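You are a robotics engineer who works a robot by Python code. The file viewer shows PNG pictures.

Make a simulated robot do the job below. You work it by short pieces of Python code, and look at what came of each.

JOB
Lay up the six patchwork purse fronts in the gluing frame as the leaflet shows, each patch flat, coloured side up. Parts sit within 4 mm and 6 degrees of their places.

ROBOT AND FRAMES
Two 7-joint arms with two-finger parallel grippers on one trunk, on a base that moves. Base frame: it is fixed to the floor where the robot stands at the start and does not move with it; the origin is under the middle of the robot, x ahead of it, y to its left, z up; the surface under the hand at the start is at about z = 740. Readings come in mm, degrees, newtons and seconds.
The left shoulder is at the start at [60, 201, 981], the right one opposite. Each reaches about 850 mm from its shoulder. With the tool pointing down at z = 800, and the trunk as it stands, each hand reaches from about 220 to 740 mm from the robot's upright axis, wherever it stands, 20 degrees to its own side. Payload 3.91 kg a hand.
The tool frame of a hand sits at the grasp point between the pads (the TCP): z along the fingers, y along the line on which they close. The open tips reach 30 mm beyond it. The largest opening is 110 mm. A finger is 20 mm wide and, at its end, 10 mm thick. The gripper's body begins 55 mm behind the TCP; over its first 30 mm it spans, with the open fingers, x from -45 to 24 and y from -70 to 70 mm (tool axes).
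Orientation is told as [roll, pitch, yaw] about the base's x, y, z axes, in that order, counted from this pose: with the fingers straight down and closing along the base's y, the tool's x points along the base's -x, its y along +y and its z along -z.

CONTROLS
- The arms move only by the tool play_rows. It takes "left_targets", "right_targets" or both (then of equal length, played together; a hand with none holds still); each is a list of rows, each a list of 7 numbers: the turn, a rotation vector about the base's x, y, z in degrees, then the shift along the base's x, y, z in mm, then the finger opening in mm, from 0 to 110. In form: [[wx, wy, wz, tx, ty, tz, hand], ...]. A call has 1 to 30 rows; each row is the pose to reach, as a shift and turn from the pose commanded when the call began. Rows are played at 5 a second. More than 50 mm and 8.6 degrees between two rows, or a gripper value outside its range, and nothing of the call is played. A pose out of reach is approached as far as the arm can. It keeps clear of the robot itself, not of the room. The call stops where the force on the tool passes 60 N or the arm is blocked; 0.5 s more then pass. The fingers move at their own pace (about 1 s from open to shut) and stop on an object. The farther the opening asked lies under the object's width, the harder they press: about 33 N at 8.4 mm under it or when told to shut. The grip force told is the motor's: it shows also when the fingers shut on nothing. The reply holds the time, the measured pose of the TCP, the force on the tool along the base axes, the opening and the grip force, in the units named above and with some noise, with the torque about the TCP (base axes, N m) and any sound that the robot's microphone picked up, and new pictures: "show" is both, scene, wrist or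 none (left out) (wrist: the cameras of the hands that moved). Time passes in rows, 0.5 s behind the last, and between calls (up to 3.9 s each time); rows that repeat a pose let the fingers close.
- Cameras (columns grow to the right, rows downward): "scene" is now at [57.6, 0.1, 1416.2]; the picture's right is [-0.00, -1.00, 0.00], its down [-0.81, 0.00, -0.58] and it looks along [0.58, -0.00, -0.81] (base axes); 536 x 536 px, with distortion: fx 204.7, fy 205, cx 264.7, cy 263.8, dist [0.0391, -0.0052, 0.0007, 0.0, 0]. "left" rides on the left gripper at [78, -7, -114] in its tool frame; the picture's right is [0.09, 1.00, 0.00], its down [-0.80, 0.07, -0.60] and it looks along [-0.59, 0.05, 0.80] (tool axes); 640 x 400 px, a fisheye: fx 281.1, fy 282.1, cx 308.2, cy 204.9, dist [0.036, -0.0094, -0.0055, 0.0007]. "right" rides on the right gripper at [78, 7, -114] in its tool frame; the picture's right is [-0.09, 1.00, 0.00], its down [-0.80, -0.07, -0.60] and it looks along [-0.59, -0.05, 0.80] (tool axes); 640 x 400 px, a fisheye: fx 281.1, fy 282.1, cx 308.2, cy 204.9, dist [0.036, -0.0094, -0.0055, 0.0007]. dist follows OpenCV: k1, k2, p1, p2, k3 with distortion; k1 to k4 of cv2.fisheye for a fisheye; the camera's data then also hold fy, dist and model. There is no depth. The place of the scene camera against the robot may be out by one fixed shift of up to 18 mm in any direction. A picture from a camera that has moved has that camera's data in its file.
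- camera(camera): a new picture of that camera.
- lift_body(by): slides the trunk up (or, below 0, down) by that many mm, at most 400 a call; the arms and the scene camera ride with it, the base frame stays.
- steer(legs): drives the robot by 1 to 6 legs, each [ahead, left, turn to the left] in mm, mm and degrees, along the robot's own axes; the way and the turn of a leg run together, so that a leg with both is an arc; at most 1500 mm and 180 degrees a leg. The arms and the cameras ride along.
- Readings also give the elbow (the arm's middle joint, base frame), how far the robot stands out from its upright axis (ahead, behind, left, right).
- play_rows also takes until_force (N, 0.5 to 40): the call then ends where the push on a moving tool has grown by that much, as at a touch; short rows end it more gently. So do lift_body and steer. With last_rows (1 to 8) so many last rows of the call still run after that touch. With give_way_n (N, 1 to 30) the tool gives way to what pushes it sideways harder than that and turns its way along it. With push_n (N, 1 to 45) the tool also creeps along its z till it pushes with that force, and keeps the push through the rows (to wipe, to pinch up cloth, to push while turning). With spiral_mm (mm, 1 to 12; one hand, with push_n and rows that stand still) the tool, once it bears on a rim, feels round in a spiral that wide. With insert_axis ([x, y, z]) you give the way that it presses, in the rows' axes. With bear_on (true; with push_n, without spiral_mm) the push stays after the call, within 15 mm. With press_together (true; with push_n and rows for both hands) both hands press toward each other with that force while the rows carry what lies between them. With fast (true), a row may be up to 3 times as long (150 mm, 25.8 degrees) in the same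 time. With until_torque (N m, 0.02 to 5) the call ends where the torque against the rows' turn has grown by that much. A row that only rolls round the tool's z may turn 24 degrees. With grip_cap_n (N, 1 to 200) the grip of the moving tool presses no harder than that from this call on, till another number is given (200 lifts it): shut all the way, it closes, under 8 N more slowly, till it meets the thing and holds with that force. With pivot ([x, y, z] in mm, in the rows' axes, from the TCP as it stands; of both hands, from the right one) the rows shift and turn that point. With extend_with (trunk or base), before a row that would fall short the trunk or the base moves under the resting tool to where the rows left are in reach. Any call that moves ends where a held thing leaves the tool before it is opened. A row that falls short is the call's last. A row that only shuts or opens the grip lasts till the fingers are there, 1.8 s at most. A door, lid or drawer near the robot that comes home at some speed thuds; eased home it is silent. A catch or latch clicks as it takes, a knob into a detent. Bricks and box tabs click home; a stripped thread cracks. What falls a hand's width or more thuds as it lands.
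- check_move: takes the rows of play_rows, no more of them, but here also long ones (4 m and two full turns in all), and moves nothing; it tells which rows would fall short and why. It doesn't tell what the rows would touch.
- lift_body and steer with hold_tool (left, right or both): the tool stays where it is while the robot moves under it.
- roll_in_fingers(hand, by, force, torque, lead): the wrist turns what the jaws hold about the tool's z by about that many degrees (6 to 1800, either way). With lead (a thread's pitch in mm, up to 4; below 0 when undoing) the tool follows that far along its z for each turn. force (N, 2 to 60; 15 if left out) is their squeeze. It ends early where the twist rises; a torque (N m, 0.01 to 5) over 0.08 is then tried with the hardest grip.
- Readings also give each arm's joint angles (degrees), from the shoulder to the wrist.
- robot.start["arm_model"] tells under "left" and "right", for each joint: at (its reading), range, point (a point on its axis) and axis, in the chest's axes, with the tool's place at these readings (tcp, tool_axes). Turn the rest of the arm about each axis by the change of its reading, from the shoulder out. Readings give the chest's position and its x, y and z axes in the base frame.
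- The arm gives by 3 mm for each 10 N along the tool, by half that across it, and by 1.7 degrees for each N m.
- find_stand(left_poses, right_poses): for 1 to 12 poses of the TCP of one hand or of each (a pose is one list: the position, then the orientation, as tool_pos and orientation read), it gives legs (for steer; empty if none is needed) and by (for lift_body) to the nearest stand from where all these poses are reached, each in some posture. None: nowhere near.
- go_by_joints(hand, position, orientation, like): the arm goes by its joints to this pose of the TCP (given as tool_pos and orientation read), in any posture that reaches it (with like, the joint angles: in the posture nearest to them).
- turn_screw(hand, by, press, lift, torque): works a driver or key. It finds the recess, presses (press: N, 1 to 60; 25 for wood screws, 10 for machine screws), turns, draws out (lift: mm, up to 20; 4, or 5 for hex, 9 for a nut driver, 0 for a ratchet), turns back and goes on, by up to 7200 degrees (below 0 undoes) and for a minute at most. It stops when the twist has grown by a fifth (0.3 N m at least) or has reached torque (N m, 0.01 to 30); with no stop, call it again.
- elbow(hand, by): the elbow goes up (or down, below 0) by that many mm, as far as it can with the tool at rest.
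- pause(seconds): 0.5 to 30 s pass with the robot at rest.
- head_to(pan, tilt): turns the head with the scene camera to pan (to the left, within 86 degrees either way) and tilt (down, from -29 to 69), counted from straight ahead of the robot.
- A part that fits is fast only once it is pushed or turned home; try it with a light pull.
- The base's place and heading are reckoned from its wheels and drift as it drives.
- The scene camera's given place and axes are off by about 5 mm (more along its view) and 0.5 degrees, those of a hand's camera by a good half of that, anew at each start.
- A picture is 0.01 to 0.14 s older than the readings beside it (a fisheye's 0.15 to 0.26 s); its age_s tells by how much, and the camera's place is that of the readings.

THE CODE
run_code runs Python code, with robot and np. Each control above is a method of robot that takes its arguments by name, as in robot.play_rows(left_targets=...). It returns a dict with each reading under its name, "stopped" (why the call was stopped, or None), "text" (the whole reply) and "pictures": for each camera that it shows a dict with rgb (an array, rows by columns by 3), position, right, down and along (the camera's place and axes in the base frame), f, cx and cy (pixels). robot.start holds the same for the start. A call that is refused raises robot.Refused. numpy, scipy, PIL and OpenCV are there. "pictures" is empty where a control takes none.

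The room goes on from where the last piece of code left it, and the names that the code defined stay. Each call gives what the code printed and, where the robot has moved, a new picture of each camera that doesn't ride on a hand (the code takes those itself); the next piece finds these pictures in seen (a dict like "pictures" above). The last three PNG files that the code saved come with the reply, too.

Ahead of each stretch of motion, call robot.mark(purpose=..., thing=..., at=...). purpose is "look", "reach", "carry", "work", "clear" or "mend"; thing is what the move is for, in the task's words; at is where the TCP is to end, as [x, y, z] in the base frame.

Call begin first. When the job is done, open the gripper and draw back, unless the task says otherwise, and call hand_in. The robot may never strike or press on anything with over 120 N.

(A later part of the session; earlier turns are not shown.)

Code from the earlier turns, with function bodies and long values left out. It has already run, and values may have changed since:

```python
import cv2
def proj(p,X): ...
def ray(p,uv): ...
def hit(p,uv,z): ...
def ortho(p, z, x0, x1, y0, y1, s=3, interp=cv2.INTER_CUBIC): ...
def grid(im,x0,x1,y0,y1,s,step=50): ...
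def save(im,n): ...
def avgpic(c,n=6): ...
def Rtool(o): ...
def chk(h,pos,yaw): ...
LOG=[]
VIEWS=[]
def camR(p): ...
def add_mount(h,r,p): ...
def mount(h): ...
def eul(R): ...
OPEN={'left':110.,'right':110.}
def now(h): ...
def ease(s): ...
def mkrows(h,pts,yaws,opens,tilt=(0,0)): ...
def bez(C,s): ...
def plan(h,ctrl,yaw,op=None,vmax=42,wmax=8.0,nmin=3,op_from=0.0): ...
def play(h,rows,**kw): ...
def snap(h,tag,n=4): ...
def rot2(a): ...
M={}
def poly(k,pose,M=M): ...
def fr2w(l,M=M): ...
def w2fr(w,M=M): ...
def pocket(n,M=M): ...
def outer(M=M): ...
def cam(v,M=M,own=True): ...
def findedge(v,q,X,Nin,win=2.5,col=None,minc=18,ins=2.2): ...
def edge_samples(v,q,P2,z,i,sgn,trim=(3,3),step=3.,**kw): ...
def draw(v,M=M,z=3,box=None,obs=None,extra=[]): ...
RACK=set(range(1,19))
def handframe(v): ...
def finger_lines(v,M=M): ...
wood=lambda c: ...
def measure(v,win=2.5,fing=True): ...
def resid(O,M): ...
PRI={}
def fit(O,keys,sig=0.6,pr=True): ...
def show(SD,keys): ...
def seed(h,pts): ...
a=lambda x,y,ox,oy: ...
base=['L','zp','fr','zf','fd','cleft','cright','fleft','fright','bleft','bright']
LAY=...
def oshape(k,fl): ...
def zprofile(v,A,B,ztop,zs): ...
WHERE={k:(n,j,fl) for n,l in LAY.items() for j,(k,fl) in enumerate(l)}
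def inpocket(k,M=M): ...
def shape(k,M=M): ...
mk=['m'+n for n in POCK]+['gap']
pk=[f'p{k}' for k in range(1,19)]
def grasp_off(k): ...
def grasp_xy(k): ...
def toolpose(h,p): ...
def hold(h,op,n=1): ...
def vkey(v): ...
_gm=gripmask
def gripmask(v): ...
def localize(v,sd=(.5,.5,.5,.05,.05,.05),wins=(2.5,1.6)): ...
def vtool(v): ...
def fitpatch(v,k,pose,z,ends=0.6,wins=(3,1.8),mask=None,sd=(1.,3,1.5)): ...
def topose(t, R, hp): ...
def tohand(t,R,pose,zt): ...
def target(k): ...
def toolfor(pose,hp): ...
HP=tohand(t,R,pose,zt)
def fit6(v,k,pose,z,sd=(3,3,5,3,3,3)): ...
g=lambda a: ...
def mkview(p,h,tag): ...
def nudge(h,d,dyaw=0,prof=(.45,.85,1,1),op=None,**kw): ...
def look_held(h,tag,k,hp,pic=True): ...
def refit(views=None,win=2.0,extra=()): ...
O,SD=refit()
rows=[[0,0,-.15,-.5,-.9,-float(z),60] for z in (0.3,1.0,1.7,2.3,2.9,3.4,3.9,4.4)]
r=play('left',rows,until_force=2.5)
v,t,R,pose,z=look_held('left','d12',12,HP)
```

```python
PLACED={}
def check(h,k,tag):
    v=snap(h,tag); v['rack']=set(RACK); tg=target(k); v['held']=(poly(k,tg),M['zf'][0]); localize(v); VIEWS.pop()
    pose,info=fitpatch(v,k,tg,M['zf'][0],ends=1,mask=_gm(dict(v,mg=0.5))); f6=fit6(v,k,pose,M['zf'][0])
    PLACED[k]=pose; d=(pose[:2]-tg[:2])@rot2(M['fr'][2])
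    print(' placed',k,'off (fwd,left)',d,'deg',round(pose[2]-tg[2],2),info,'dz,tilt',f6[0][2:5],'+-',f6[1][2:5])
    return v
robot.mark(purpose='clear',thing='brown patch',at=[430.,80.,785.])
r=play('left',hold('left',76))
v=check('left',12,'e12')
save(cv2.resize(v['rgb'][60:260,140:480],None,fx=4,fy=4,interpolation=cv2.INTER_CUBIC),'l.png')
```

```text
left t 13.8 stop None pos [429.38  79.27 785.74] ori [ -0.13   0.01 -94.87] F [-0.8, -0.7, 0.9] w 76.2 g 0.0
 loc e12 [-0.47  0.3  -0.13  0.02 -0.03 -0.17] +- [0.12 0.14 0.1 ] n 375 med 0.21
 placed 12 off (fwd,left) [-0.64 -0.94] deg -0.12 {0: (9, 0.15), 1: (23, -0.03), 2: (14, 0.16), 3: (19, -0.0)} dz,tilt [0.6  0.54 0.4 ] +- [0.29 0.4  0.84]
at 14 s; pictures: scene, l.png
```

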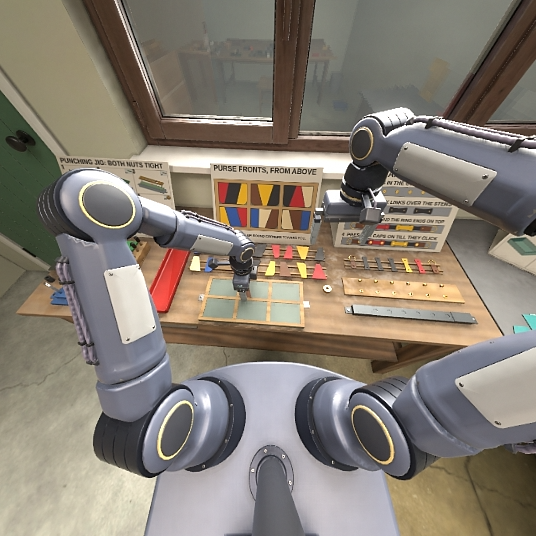

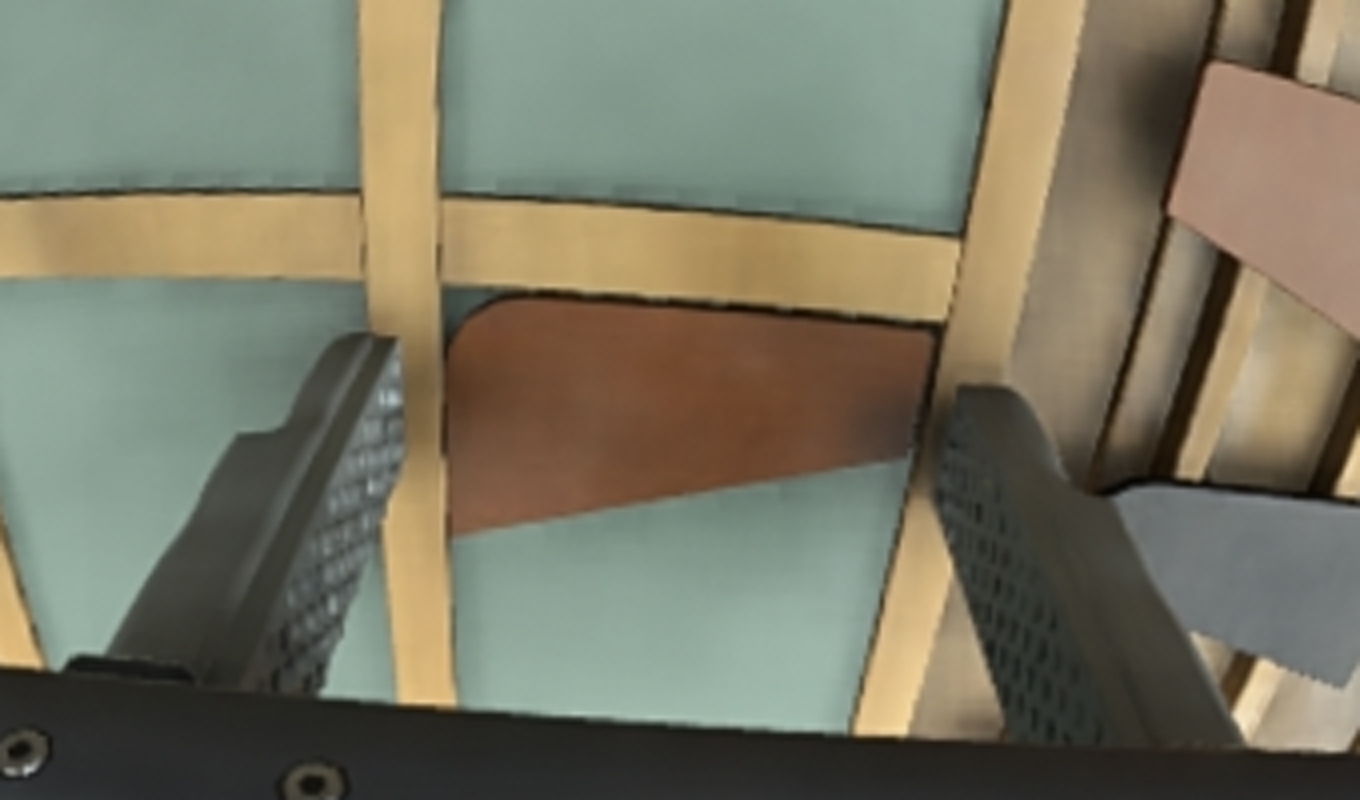

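```python
EST={}
def setest(v): 
    t,R=vtool(v); EST[v['hand']]=(t.copy(),eul(R)[2])
setest(v); EST['right']=(now('right')[0],eul(now('right')[1])[2])
def sm(u,a,b): return ease(np.clip((u-a)/(b-a),0,1))
def trap(x,f=0.18):
    x=np.clip(x,0,1); vm=1/(1-f)
    return np.where(x<f,vm*x*x/(2*f),np.where(x>1-f,1-vm*(1-x)**2/(2*f),vm*(x-f/2)))
def arc(h,goal,yaw,H=30,op=None,vmax=44,up=True):
    t,y0=EST[h]; goal=np.array(goal,float); op=OPEN[h] if op is None else op; ztop=max(t[2],goal[2])+H if up else max(t[2],goal[2]+H)
    for n in range(9,31):
        i=np.arange(1,n+1.); a=1.0 if up else 0.; b=n-4.
        s=(sm(i,a,b)+trap((i-a)/(b-a),.25))/2; sy=trap((i-a+.3)/(b-a+1.3),.12) if abs(yaw-y0)>100 else s
        if up: z=t[2]+(ztop-t[2])*np.sin(np.clip(i/3.2,0,1)*np.pi/2)
        else: z=t[2]+(goal[2]+H-t[2])*sm(i,0,n-3.5); ztop=goal[2]+H
        z=z+(goal[2]-ztop)*sm(i,n-5.5,n-.8)
        Pp=np.c_[t[:2]+s[:,None]*(goal[:2]-t[:2]),z]; ys=(yaw-y0)*sy
        if np.linalg.norm(np.diff(np.vstack([t,Pp]),axis=0),axis=1).max()<=vmax and np.abs(np.diff(np.r_[0,ys])).max()<=8.5: break
    o=OPEN[h]+(op-OPEN[h])*np.clip(i/(n*.6),0,1)
    return [[0,0,float(y),*map(float,q-t),float(w)] for q,y,w in zip(Pp,ys,o)]
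def line(h,goal,yaw,n,op=None):
    t,y0=EST[h]; op=OPEN[h] if op is None else op; s=trap(np.arange(1,n+1)/n,.15)
    return [[0,0,float((yaw-y0)*a),*map(float,(np.array(goal)-t)*a),float(OPEN[h]+(op-OPEN[h])*a)] for a in s]
def safe(**kw):
    tx=robot.check_move(**kw)['text']
    if not tx.startswith('every row'): raise RuntimeError(tx)
def play(h,rows,other=None,**kw):
    tg={h+'_targets':rows}
    if other: tg[other[0]+'_targets']=other[1]
    if len(rows)>6: safe(**tg)
    r=robot.play_rows(**tg,**kw); LOG.append(r)
    for hh,rw in [(h,rows)]+([other] if other else []):
        OPEN[hh]=rw[-1][6]; EST[hh]=(EST[hh][0]+rw[-1][3:6],EST[hh][1]+rw[-1][2])
    print(h,len(rows),'rows t',r['time_s'],'stop',r['stopped'],'read',r[h+'_tool_pos'],r[h+'_orientation'],'F',r[h+'_contact_force'],'w',r[h+'_grip_width'],'g',r[h+'_grasp_force'],[l for l in r['text'].split('\n') if 'sound' in l or 'heard' in l])
    return r
NAME={1:'blue',2:'cream',3:'cream',4:'blue',5:'black',6:'red',7:'red',8:'yellow',9:'black',10:'cream',11:'blue',12:'brown',13:'brown',14:'black',15:'yellow',16:'brown',17:'yellow',18:'red'}
PN={'A':'far left','B':'far middle','C':'far right','D':'near left','E':'near middle','F':'near right'}
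def thing(k): n,j,_=WHERE[k]; return f"{NAME[k]} {['left','middle','right'][j]} patch of the {PN[n]} purse front"
ZG={'left':26.2,'right':26.2}
def reach(h,k,side,other=None,**kw):
    goal=[*grasp_xy(k),M['zp'][0]+ZG[h]]; yaw=M[f'p{k}'][2]+90*side
    robot.mark(purpose='reach',thing=thing(k),at=[round(float(x),1) for x in goal])
    rows=arc(h,goal,yaw,op=76,**kw)
    r=play(h,rows,other=(other[0],line(other[0],other[1],other[2],len(rows),other[3])) if other else None)
    if r['stopped']: raise RuntimeError(r['stopped'])
    v=snap(h,f'g{k}'); v['rack']=set(RACK); localize(v,sd=(1,1,1,.1,.1,.1),wins=(3.5,1.8)); setest(v); t,R=vtool(v)
    pose,info=fitpatch(v,k,M[f'p{k}'],M['zp'][0],ends=1,mask=_gm(dict(v,mg=.5)))
    print(' tool',t,eul(R),'goal',np.array(goal),'patch',pose,'model',M[f'p{k}'],info)
    return v,pose
def crop(v,z=3): return cv2.resize(v['rgb'][70:250,160:470],None,fx=z,fy=z,interpolation=cv2.INTER_CUBIC)
v,pose=reach('left',14,-1,other=('right',[450,-345,980],60,76))
save(crop(v,4),'l.png')
vr=snap('right','park'); vr['rack']=set(RACK); vr['mg']=2.
save(draw(vr,z=2),'a.png')
```

```text
left 9 rows t 17.3 stop None read [527.6, 53.1, 779.6] [-0.1, 0.1, -94.5] F [-0.5, -0.1, -0.4] w 76.3 g 0.2 []
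 loc g14 [ 0.31 -1.05 -0.69 -0.   -0.01 -0.22] +- [0.14 0.18 0.1 ] n 374 med 0.2
 tool [527.76  51.89 780.14] [ -0.03   0.1  -94.63] goal [525.36  51.64 779.93] patch [525.22  51.69  -4.48] model [525.36  51.62  -4.5 ] {0: (18, -0.02), 1: (23, -0.05), 3: (19, -0.03)}
at 17 s; pictures: scene, l.png, a.png
```

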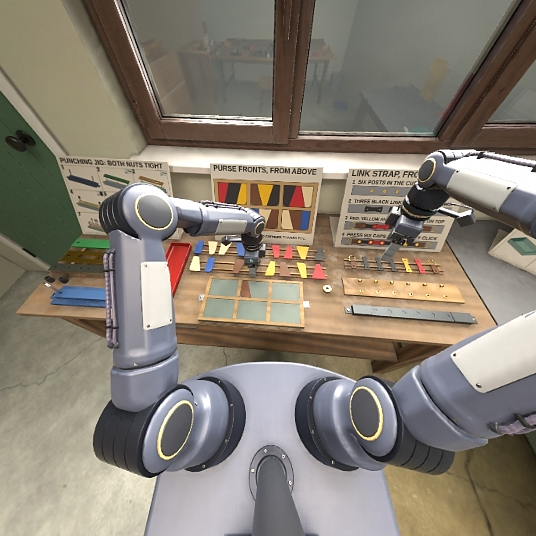

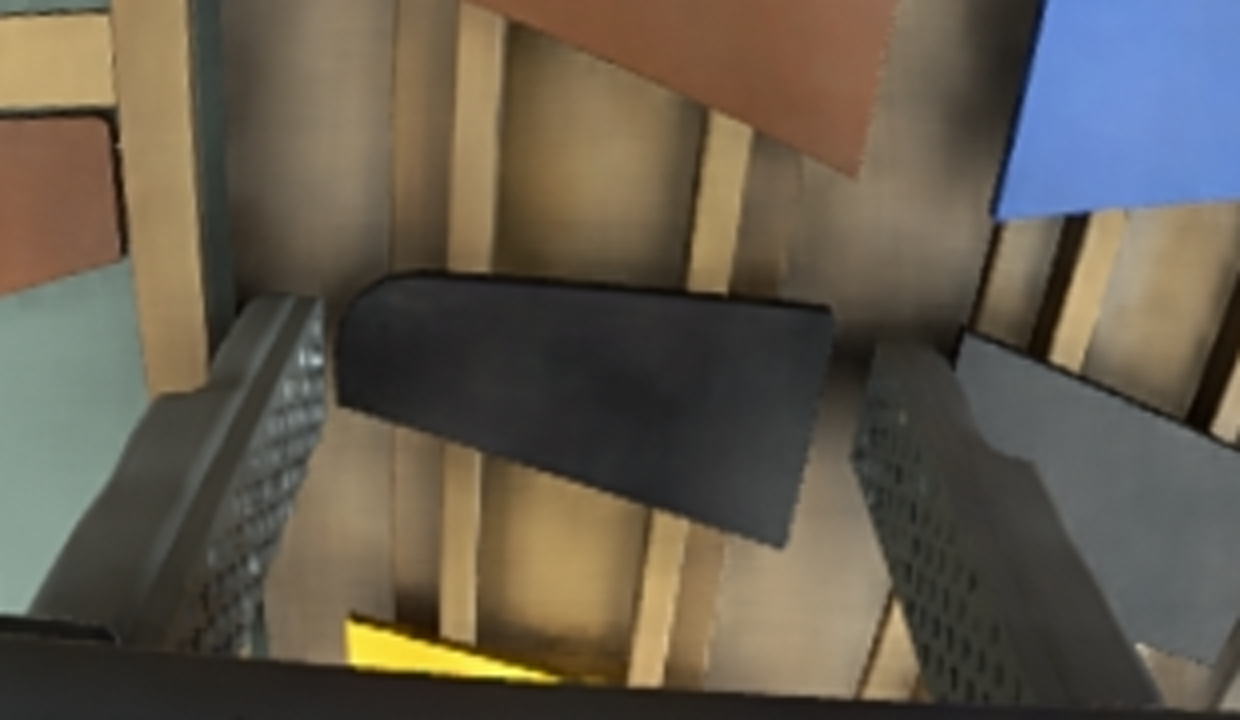

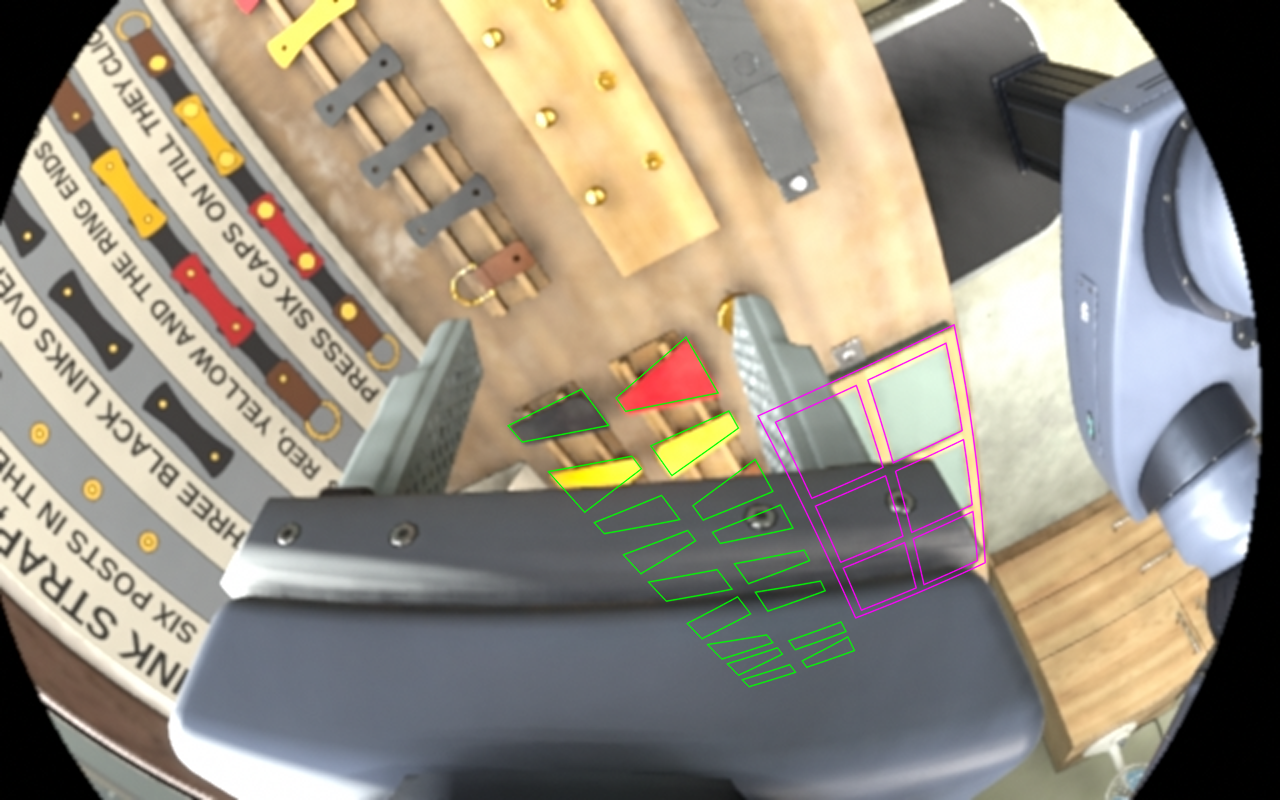

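```python
CMD={'left':np.array([527.7,52.9,778.6]),'right':EST['right'][0].copy()}; BIAS={'left':[],'right':[]}
_play=play
def play(h,rows,other=None,**kw):
    r=_play(h,rows,other,**kw)
    for hh,rw in [(h,rows)]+([other] if other else []): CMD[hh]=CMD[hh]+rw[-1][3:6]
    return r
def setest(v):
    t,R=vtool(v); h=v['hand']; EST[h]=(t.copy(),eul(R)[2]); BIAS[h].append((v['tag'],t-CMD[h])); print('  bias',t-CMD[h])
def grip(h,k,pose,cap=10):
    t,y=EST[h]; g=pose[:2]+rot2(pose[2])@[0,grasp_off(k)]; d=np.r_[g-t[:2],M['zp'][0]+ZG[h]-t[2]]
    if np.linalg.norm(d[:2])<1.0 and abs(d[2])<.5: rows=hold(h,60)
    else: rows=[[0,0,0,*map(float,d),OPEN[h]],[0,0,0,*map(float,d),60.]]
    r=play(h,rows,grip_cap_n=cap); RACK.discard(k)
    if not 66<r[h+'_grip_width']<69: raise RuntimeError('grip width')
    v=snap(h,f'c{k}'); VIEWS.pop(); v['rack']=set(RACK); localize(v,sd=(1,1,1,.1,.1,.1)); setest(v); t,R=vtool(v)
    p2,info=fitpatch(v,k,pose,M['zp'][0]); hp=tohand(t,R,p2,t[2]-M['zp'][0]); print(' gripped',t,p2,info,'in hand',hp)
    return v,hp
def carry(h,k,hp,above=5.):
    hp=hp.copy(); hp[1]=0; hp[2]=np.round(hp[2]/90)*90+.3*(h=='left')
    xy,yaw=toolfor(target(k),hp); goal=[*xy,M['zf'][0]+ZT[h]+above]
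    robot.mark(purpose='carry',thing=thing(k),at=[round(float(x),1) for x in [*xy,M['zf'][0]+ZT[h]]])
    r=play(h,arc(h,goal,yaw))
    if r['stopped']: raise RuntimeError(r['stopped'])
    return hp
def look_held(h,tag,k,hp):
    v=snap(h,tag); v['rack']=set(RACK)
    t,R=toolpose(h,v); pose,z=topose(t,R,hp); v['held']=(poly(k,pose),z)
    localize(v,sd=(1,1,1,.1,.1,.1),wins=(3.5,1.8)); setest(v); t,R=vtool(v); pose,z=topose(t,R,hp); pose2,info=fitpatch(v,k,pose,z,wins=(4,1.8)); f6=fit6(v,k,pose,z,sd=(3,3,5,.01,.01,3))
    f7=fit6(v,k,pose,z)
    print(' tool',t,eul(R),'\n patch',pose2,info,'free z',f6[0][[0,1,2,5]],'+-',f6[1][2].round(2),'tilt',f7[0][3:5],'\n target',target(k),'in hand',tohand(t,R,pose2,hp[3]))
    return v,t,R,pose2,z
ZT={'left':30.8,'right':30.8}
v,HP=grip('left',14,pose); c1=crop(v)
HP=carry('left',14,HP)
v,t,R,pose,z=look_held('left','a14',14,HP)
save(np.vstack([c1,crop(v)]),'l.png')
```

```text
left 2 rows t 19.1 stop None read [526.2, 53.2, 779.8] [-0.2, 0.2, -94.5] F [0.2, -0.8, -0.4] w 67.2 g 9.1 []
 loc c14 [-0.45 -1.8  -0.91 -0.05 -0.05 -0.17] +- [0.14 0.18 0.09] n 271 med 0.15
  bias [ 0.23 -1.18  1.02]
 gripped [525.39  51.55 779.41] [525.35  51.22  -4.45] {0: (14, -0.03), 1: (23, -0.04), 2: (4, 0.1), 3: (17, -0.03)} in hand [ 0.43  0.1  90.16 25.68]
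left 10 rows t 21.4 stop None read [419.9, -30.0, 789.7] [-0.2, 0.2, -94.5] F [0.1, 0.0, 0.8] w 67.2 g 9.5 []
 loc a14 [-0.26 -0.66 -0.05 -0.03  0.   -0.19] +- [0.16 0.19 0.12] n 388 med 0.23
  bias [-0.66 -1.34  1.99]
 tool [420.5  -30.22 790.98] [ -0.29   0.37 -94.56] 
 patch [420.47 -30.51  -4.36] {0: (17, -0.09), 1: (23, -0.07), 2: (4, 0.08), 3: (19, -0.05)} free z [ 0.09 -0.13 -0.2  -0.11] +- 0.25 tilt [0.65 0.35] 
 target [421.35 -30.49  -4.48] in hand [ 0.45  0.12 90.2  25.68]
at 21 s; pictures: scene, l.png
```

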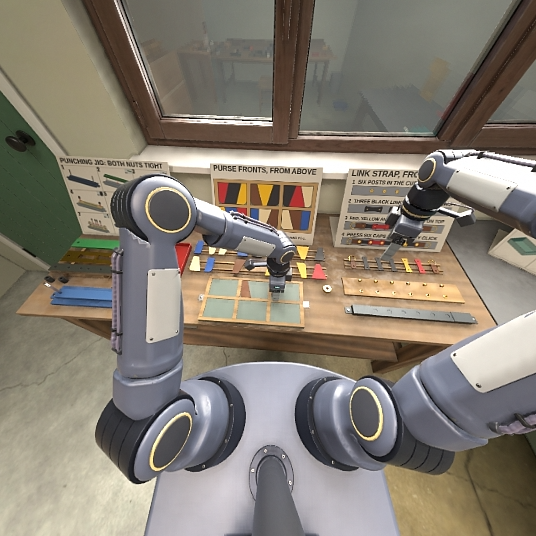

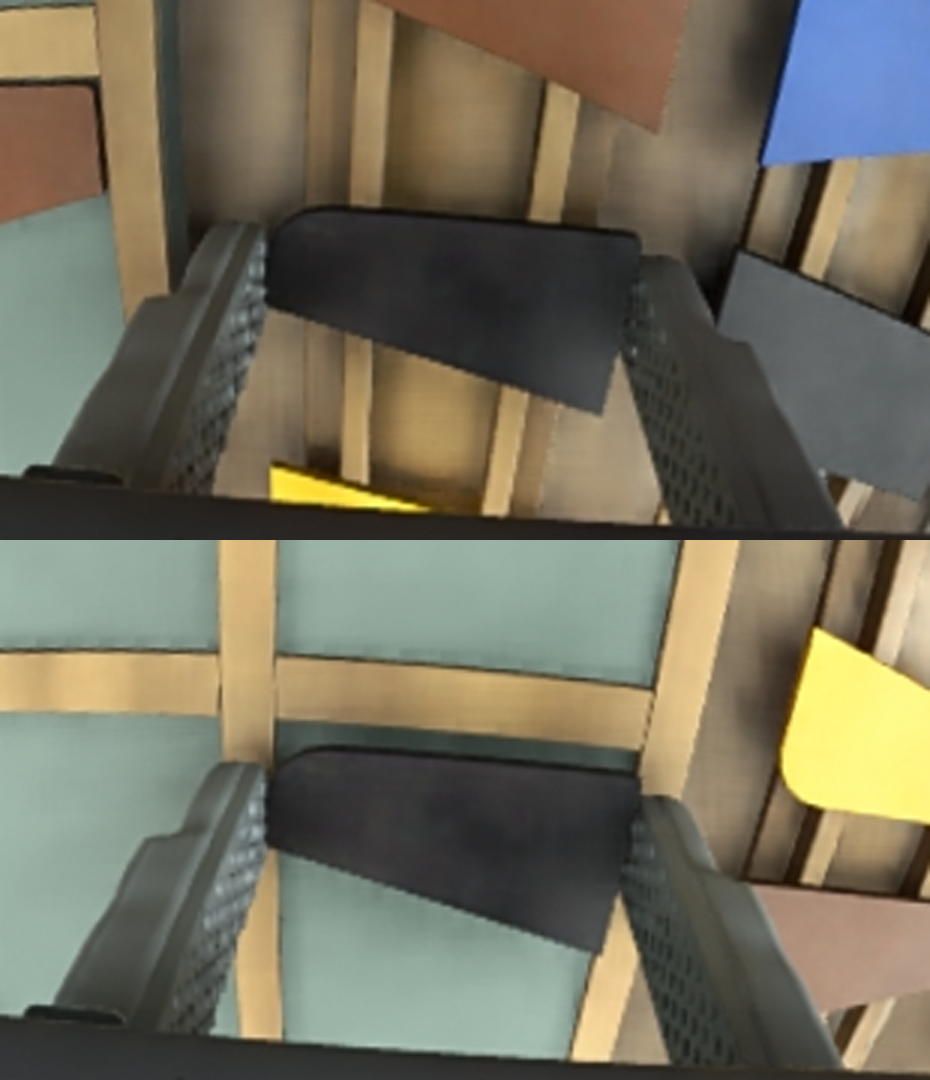

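```python
def wrap(a): return (a+180)%360-180
def aim(k):
    """place for patch k: the middle of the room left between walls and neighbours"""
    tg=target(k); n,j,_=WHERE[k]; lo=hi=None; off=lambda kk:((PLACED[kk][:2]-target(kk)[:2])@rot2(M['fr'][2]))[1]
    g=M['gap'][0]; L=[e[0] for e in LAY[n]]
    hi=1.0 if j==0 else (g+off(L[j-1]) if L[j-1] in PLACED else None)
    lo=-1.0 if j==2 else (-g+off(L[j+1]) if L[j+1] in PLACED else None)
    if lo is not None and hi is not None: s=(lo+hi)/2
    elif j!=1: s=0.
    else: s=0. if (lo is None and hi is None) else (min(0,hi-g)*.6 if lo is None else max(0,lo+g)*.6)
    tg[:2]+=rot2(M['fr'][2])@[0,s]; return tg,((hi-lo)/2 if lo is not None and hi is not None else 1.0)
def lower(h,k,hp,pose,t,lag=0.,tag='b'):
    tg,room=aim(k); d=np.r_[tg[:2]-pose[:2],M['zf'][0]+ZT[h]+.4-(t[2]-lag)]; dy=wrap(tg[2]-pose[2]); dy=dy if abs(dy)>.35 else 0
    r=nudge(h,d,dy,prof=(.55,.9,1,1) if np.linalg.norm(d)>2.5 else (1,1))
    v,t,R,pose,z=look_held(h,f'{tag}{k}',k,hp); e=(pose[:2]-tg[:2])@rot2(M['fr'][2]); print(' ERR fwd,left',e,'deg',round(wrap(pose[2]-tg[2]),2),'room',round(room,2))
    return v,t,pose,e
def release(h,k):
    robot.mark(purpose='clear',thing=thing(k),at=[round(float(x),1) for x in EST[h][0]])
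    r=play(h,hold(h,76)); v=check(h,k,f'e{k}'); setest(v); return v
v,t,pose,e=lower('left',14,HP,pose,t,lag=.6); c1=crop(v)
if np.abs(e).max()<.5:
    v=release('left',14); save(np.vstack([c1,crop(v)]),'l.png')
else: save(c1,'l.png')
```

```text
left 4 rows t 22.2 stop None read [420.4, -30.1, 785.7] [-0.2, 0.2, -94.5] F [0.4, -0.1, -0.7] w 67.2 g 9.0 []
 loc b14 [-0.27 -0.23 -0.53  0.05  0.   -0.14] +- [0.16 0.19 0.11] n 369 med 0.27
  bias [-1.9  -1.36  1.77]
 tool [420.14 -30.23 785.79] [ -0.32   0.3  -94.55] 
 patch [420.36 -30.6   -4.31] {0: (16, 0.15), 1: (23, 0.01), 2: (4, 0.34), 3: (19, 0.01)} free z [ 0.35  0.23  0.57 -0.08] +- 0.28 tilt [ 0.9 -0. ] 
 target [421.35 -30.49  -4.48] in hand [ 0.49  0.39 90.24 25.68]
 ERR fwd,left [-0.97 -0.19] deg 0.17 room 1.0
at 22 s; pictures: scene, l.png
```

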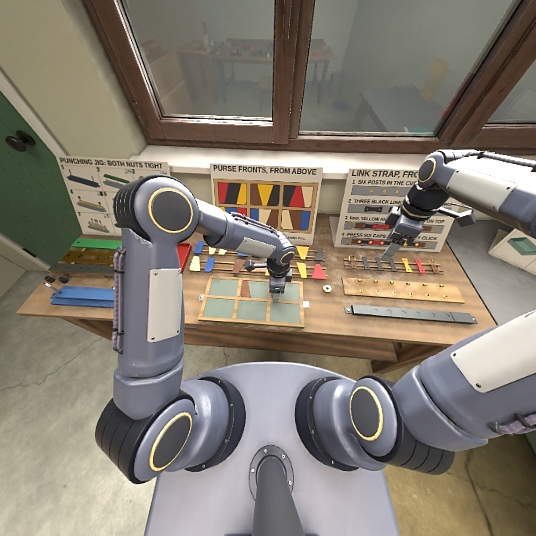

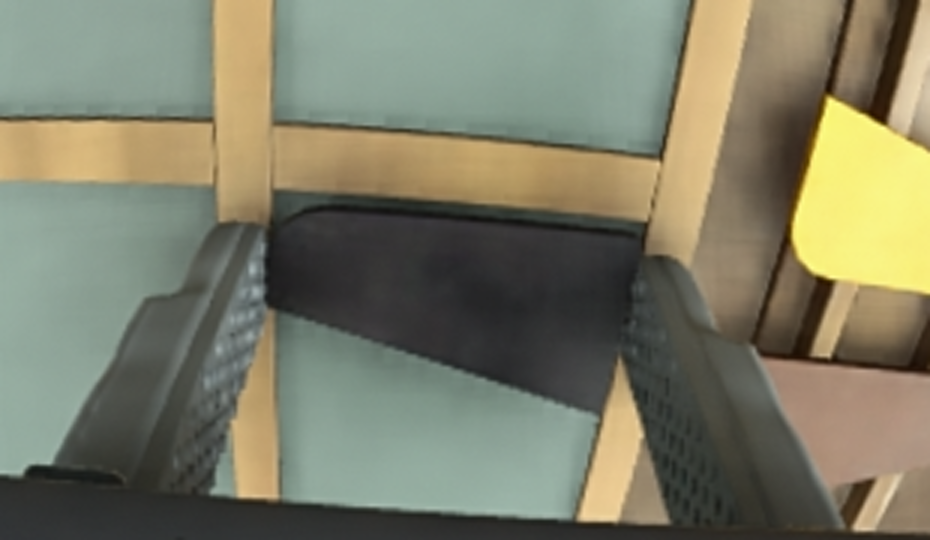

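```python
def trim(h,k,hp,e,t,tag):
    d=np.r_[-(rot2(M['fr'][2])@e),0.]; dz=M['zf'][0]+ZT[h]+.4-t[2]; d[2]=dz if abs(dz)>.6 else 0
    r=nudge(h,d,0,prof=(1,1))
    v,t,R,pose,z=look_held(h,f'{tag}{k}',k,hp); tg,room=aim(k); e=(pose[:2]-tg[:2])@rot2(M['fr'][2]); print(' ERR fwd,left',e,'deg',round(wrap(pose[2]-tg[2]),2),'room',round(room,2))
    return v,t,pose,e
v,t,pose,e=trim('left',14,HP,e*1.1,t,'t'); c1=crop(v)
if np.abs(e).max()<.5:
    v=release('left',14); save(np.vstack([c1,crop(v)]),'l.png')
else: save(c1,'l.png')
```

```text
left 2 rows t 22.7 stop None read [421.7, -29.1, 785.3] [-0.2, 0.2, -94.5] F [0.4, 0.4, -0.2] w 67.2 g 9.2 []
 loc t14 [-1.35 -0.54  0.69  0.03  0.05 -0.18] +- [0.16 0.19 0.11] n 364 med 0.28
  bias [-2.42 -1.34  1.52]
 tool [420.7  -30.09 785.54] [ -0.3    0.28 -94.55] 
 patch [420.7  -30.41  -4.35] {0: (17, 0.01), 1: (23, -0.02), 2: (4, 0.12), 3: (19, -0.02)} free z [ 0.14  0.02  0.08 -0.14] +- 0.25 tilt [0.56 0.54] 
 target [421.35 -30.49  -4.48] in hand [ 0.45  0.16 90.2  25.68]
 ERR fwd,left [-0.65  0.03] deg 0.13 room 1.0
at 23 s; pictures: scene, l.png
```

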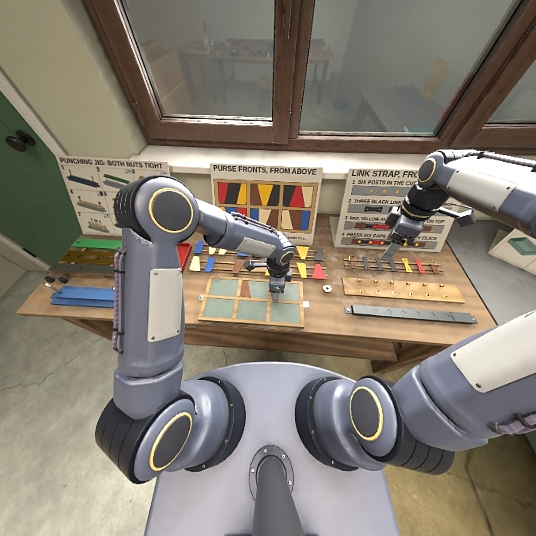

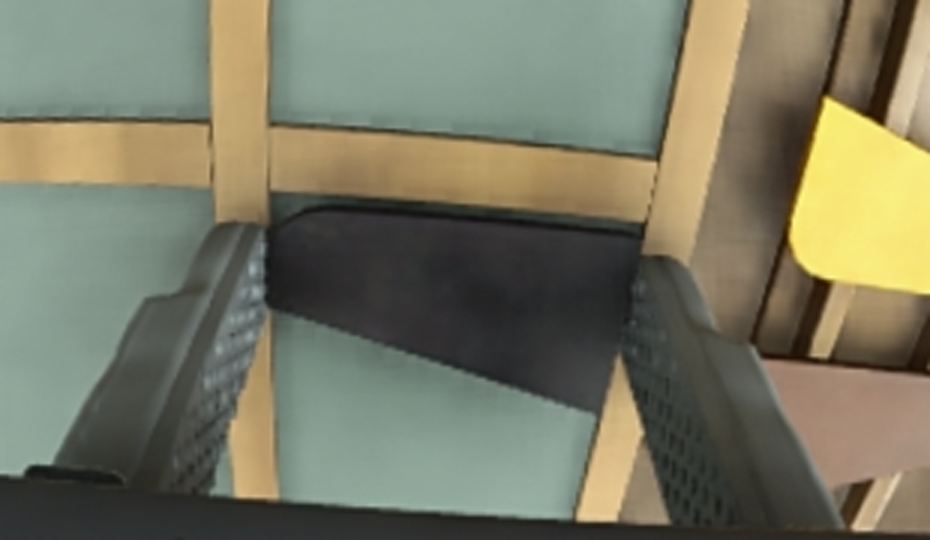

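```python
r=robot.pause(seconds=.5); LOG.append(r); print(r['time_s'],r['left_tool_pos'])
v,t,R,pose,z=look_held('left','u14',14,HP); tg,room=aim(14); e=(pose[:2]-tg[:2])@rot2(M['fr'][2]); print(e); c1=crop(v)
if np.abs(e).max()<.55:
    v=release('left',14); save(np.vstack([c1,crop(v)]),'l.png')
else: save(c1,'l.png')
```

```text
23.2 [421.5, -29.1, 785.4]
 loc u14 [-0.14 -0.3   0.4   0.05  0.03 -0.16] +- [0.16 0.19 0.11] n 361 med 0.27
  bias [-1.25 -1.16  1.21]
 tool [421.87 -29.91 785.22] [ -0.28   0.3  -94.53] 
 patch [421.85 -30.21  -4.36] {0: (17, -0.02), 1: (23, -0.03), 2: (4, 0.08), 3: (19, -0.01)} free z [ 0.1  -0.    0.01 -0.16] +- 0.24 tilt [0.47 0.65] 
 target [421.35 -30.49  -4.48] in hand [ 0.44  0.13 90.17 25.68]
[0.48 0.32]
left 1 rows t 24.0 stop None read [421.3, -30.3, 785.5] [0.1, 0.3, -94.5] F [0.1, -0.1, -0.5] w 76.5 g 0.1 []
 loc e14 [-0.21  0.48 -0.29  0.01 -0.01 -0.08] +- [0.12 0.13 0.1 ] n 370 med 0.28
 placed 14 off (fwd,left) [0.03 0.23] deg -0.07 {0: (19, 0.93), 1: (23, 0.28), 2: (4, 0.67), 3: (19, 0.6)} dz,tilt [ 3.03 -0.96  0.01] +- [0.34 0.44 0.77]
  bias [-1.57 -1.89  1.6 ]
at 24 s; pictures: scene, l.png
```

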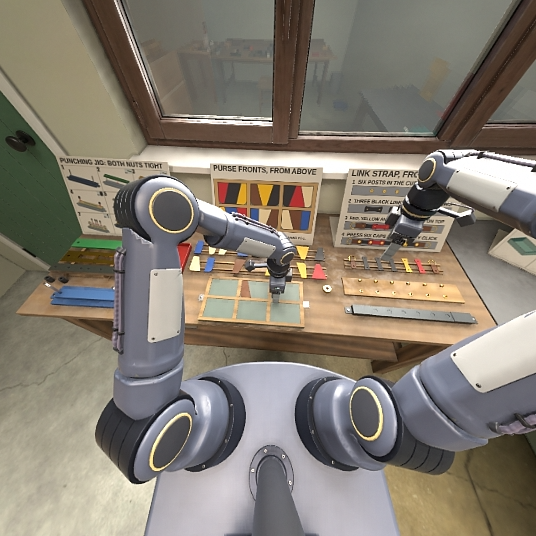

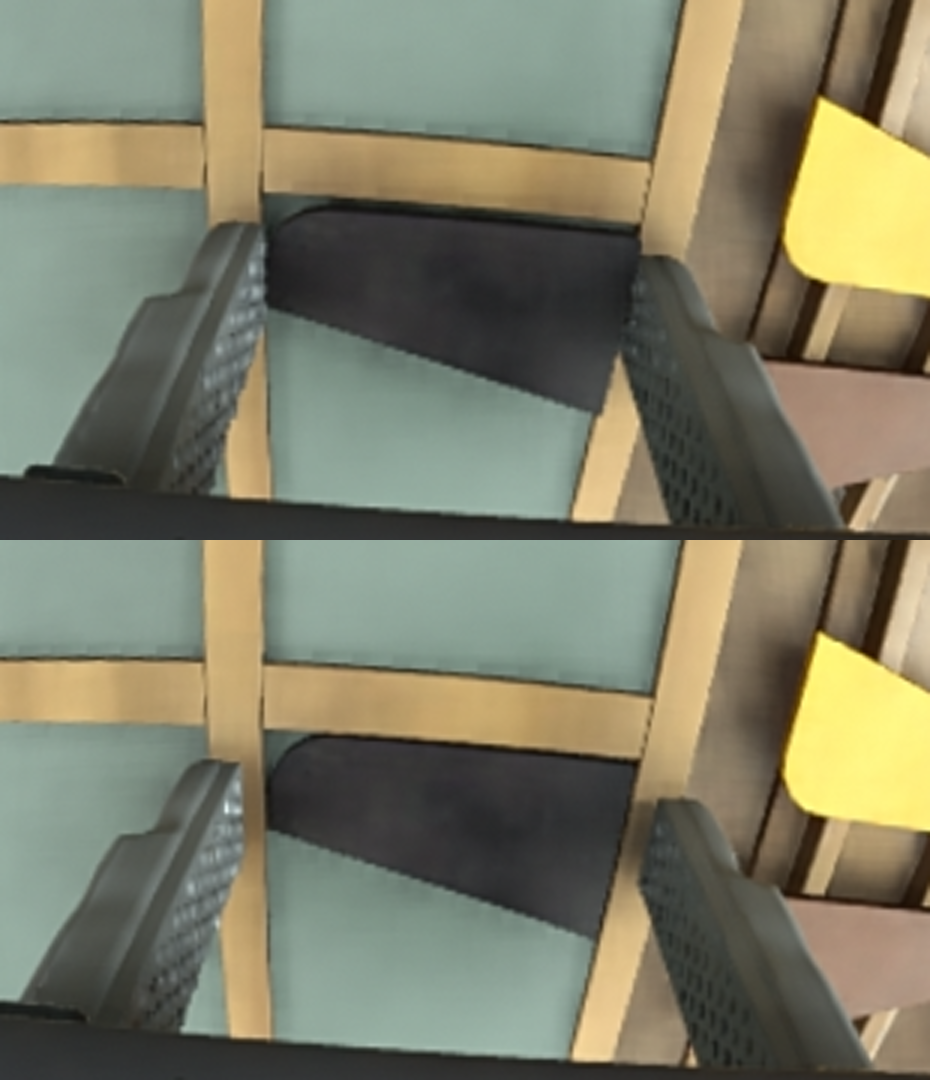

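```python
BS={'left':[((430,81,-1),(-1.2,-.6,1.1)),((421,-30,-1),(-1.3,-1.3,1.3)),((525,51,-1),(.15,-1.1,1.2)),((535,176,-1),(-.85,-.7,.6))],'right':[]}
def bias_at(h,xy,side):
    if not BS[h]: return np.zeros(3)
    w=np.array([1/(60**2+(p[0]-xy[0])**2*2+(p[1]-xy[1])**2+(p[2]!=side)*200**2)**1.5 for p,_ in BS[h]])
    return (np.array([b for _,b in BS[h]])*w[:,None]).sum(0)/w.sum()
def learn(h): t,y=EST[h]; BS[h].append(((t[0],t[1],int(np.sign(y))),tuple(t-CMD[h])))
_arc=arc
def arc(h,goal,yaw,settle=0,**kw):
    EST[h]=(CMD[h]+bias_at(h,goal,int(np.sign(yaw))),EST[h][1]); rows=_arc(h,goal,yaw,**kw)
    return rows+[rows[-1]]*min(settle,30-len(rows))
def carry(h,k,hp,above=.7):
    hp=hp.copy(); hp[1]=.12*(h=='left'); hp[2]=np.round(hp[2]/90)*90+.2*(h=='left')
    xy,yaw=toolfor(aim(k)[0],hp); goal=[*xy,M['zf'][0]+ZT[h]+above]
    robot.mark(purpose='carry',thing=thing(k),at=[round(float(x),1) for x in goal])
    rows=arc(h,goal,yaw,settle=3); r=play(h,rows)
    if r['stopped']: raise RuntimeError(r['stopped'])
    if rows[-1]!=rows[-4]: LOG.append(robot.pause(seconds=.6))
    return hp
def err(h,k,hp,tag):
    v,t,R,pose,z=look_held(h,f'{tag}{k}',k,hp); learn(h); tg,room=aim(k); e=(pose[:2]-tg[:2])@rot2(M['fr'][2]); a=wrap(pose[2]-tg[2])
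    print(' ERR fwd,left',e,'deg',round(a,2),'room',round(room,2),'tips over rail',round(t[2]-M['zf'][0]-ZT[h],2))
    return v,t,pose,e,a
def trim(h,k,hp,e,a,t,tag):
    d=np.r_[-(rot2(M['fr'][2])@e),0.]; dz=M['zf'][0]+ZT[h]+.4-t[2]; d[2]=dz if abs(dz)>.5 else 0
    nudge(h,d,-a if abs(a)>.4 else 0,prof=(1,1,1,1,1)); return err(h,k,hp,tag)
def good(h,e,a,t): return np.abs(e).max()<.5 and abs(a)<.6 and t[2]-M['zf'][0]-ZT[h]<1.5
def inhand_ok(v,k,hp,t):
    R=vtool(v)[1]; pose,z=topose(t,R,hp); f=fit6(v,k,pose,z,sd=(3,3,5,.01,.01,3))[0]; return abs(f[2])<.9 and np.hypot(f[0],f[1])<.9
def do(h,k,side,**kw):
    ims=[]
    try:
        v,pose=reach(h,k,side,**kw); v,hp=grip(h,k,pose); learn(h); ims.append(crop(v))
        hp=carry(h,k,hp); v,t,pose,e,a=err(h,k,hp,'a'); STATE.update(hp=hp,e=e,a=a,t=t,v=v)
        if not inhand_ok(v,k,hp,t): ims.append(crop(v)); print('SHIFTED IN HAND'); return False
        for tag in 'bt':
            if good(h,e,a,t): break
            v,t,pose,e,a=trim(h,k,hp,e,a,t,tag); STATE.update(hp=hp,e=e,a=a,t=t,v=v)
        ims.append(crop(v))
        if not good(h,e,a,t): print('NOT RELEASED'); return False
        v=release(h,k); ims.append(crop(v)); STATE['v']=v; return True
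    finally:
        if ims: save(np.vstack(ims),f'k{k}.png')
STATE={}
do('left',10,-1)
```

```text
left 16 rows t 27.5 stop None read [543.7, 283.4, 780.7] [0.0, 0.1, -94.6] F [0.3, 0.0, -1.0] w 76.5 g 0.0 []
 loc g10 [-0.99 -0.1  -0.05 -0.01  0.   -0.03] +- [0.27 0.26 0.25] n 125 med 0.18
  bias [-0.71 -0.2   1.7 ]
 tool [544.38 284.4  780.91] [  0.05   0.23 -94.5 ] goal [544.3  283.85 779.93] patch [544.25 283.03  -4.67] model [544.26 283.36  -4.6 ] {0: (10, 0.07), 1: (23, -0.37), 2: (17, -0.06), 3: (19, -0.24)}
left 2 rows t 28.7 stop None read [544.4, 282.5, 779.2] [-0.3, 0.2, -94.7] F [0.1, 0.0, 0.9] w 67.5 g 9.1 []
 loc c10 [-0.21  0.06  0.16 -0.   -0.04  0.04] +- [0.35 0.29 0.31] n 82 med 0.13
  bias [-0.13 -1.19  0.71]
 gripped [544.86 282.53 778.94] [544.91 282.73  -4.84] {0: (10, 0.04), 1: (23, -0.33), 2: (17, -0.14), 3: (19, -0.27)} in hand [-0.12  0.1  89.68 25.21]
left 20 rows t 32.8 stop None read [341.7, -26.3, 785.3] [-0.2, -0.1, -94.9] F [0.4, -0.1, 0.8] w 67.4 g 8.7 []
 loc a10 [ 0.31  0.42 -0.48  0.1   0.13 -0.11] +- [0.16 0.2  0.18] n 426 med 0.21
  bias [-1.04 -1.71  0.82]
 tool [341.42 -26.94 785.32] [ -0.15   0.04 -95.06] 
 patch [341.43 -26.74  -5.21] {0: (10, 0.09), 1: (23, -0.3), 2: (17, -0.06), 3: (19, -0.21)} free z [-0.05 -0.24 -0.61 -0.39] +- 0.24 tilt [1.64 1.62] 
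 target [341.44 -26.22  -4.48] in hand [-0.19  0.06 89.85 25.21]
 ERR fwd,left [ 0.03 -0.52] deg -0.73 room 1.0 tips over rail 0.31
left 5 rows t 33.9 stop None read [341.4, -25.9, 785.0] [-0.2, 0.0, -94.1] F [0.1, 0.1, 0.5] w 67.4 g 8.9 []
 loc b10 [ 0.23 -0.28 -0.93  0.02  0.01 -0.19] +- [0.16 0.2  0.17] n 412 med 0.19
  bias [-1.32 -1.8   0.61]
 tool [341.16 -26.51 785.11] [ -0.28   0.14 -94.2 ] 
 patch [341.1  -26.25  -4.36] {0: (10, 0.07), 1: (23, -0.32), 2: (17, -0.07), 3: (19, -0.21)} free z [-0.06 -0.26 -0.64 -0.39] +- 0.25 tilt [1.83 1.67] 
 target [341.44 -26.22  -4.48] in hand [-0.18  0.05 89.84 25.21]
 ERR fwd,left [-0.34 -0.06] deg 0.12 room 1.0 tips over rail 0.1
left 1 rows t 34.9 stop None read [341.8, -26.2, 786.4] [-0.1, 0.2, -94.1] F [0.7, 0.8, 0.5] w 76.2 g 0.0 []
 loc e10 [-0.34 -0.24 -0.28  0.04  0.05 -0.04] +- [0.12 0.15 0.15] n 416 med 0.23
 placed 10 off (fwd,left) [-0.01 -0.39] deg -0.06 {0: (10, 0.39), 1: (23, -0.08), 2: (17, 0.12), 3: (19, -0.07)} dz,tilt [1.08 1.4  0.81] +- [0.25 0.35 0.62]
  bias [-1.03 -1.55  0.53]
at 35 s; pictures: scene, k10.png
```

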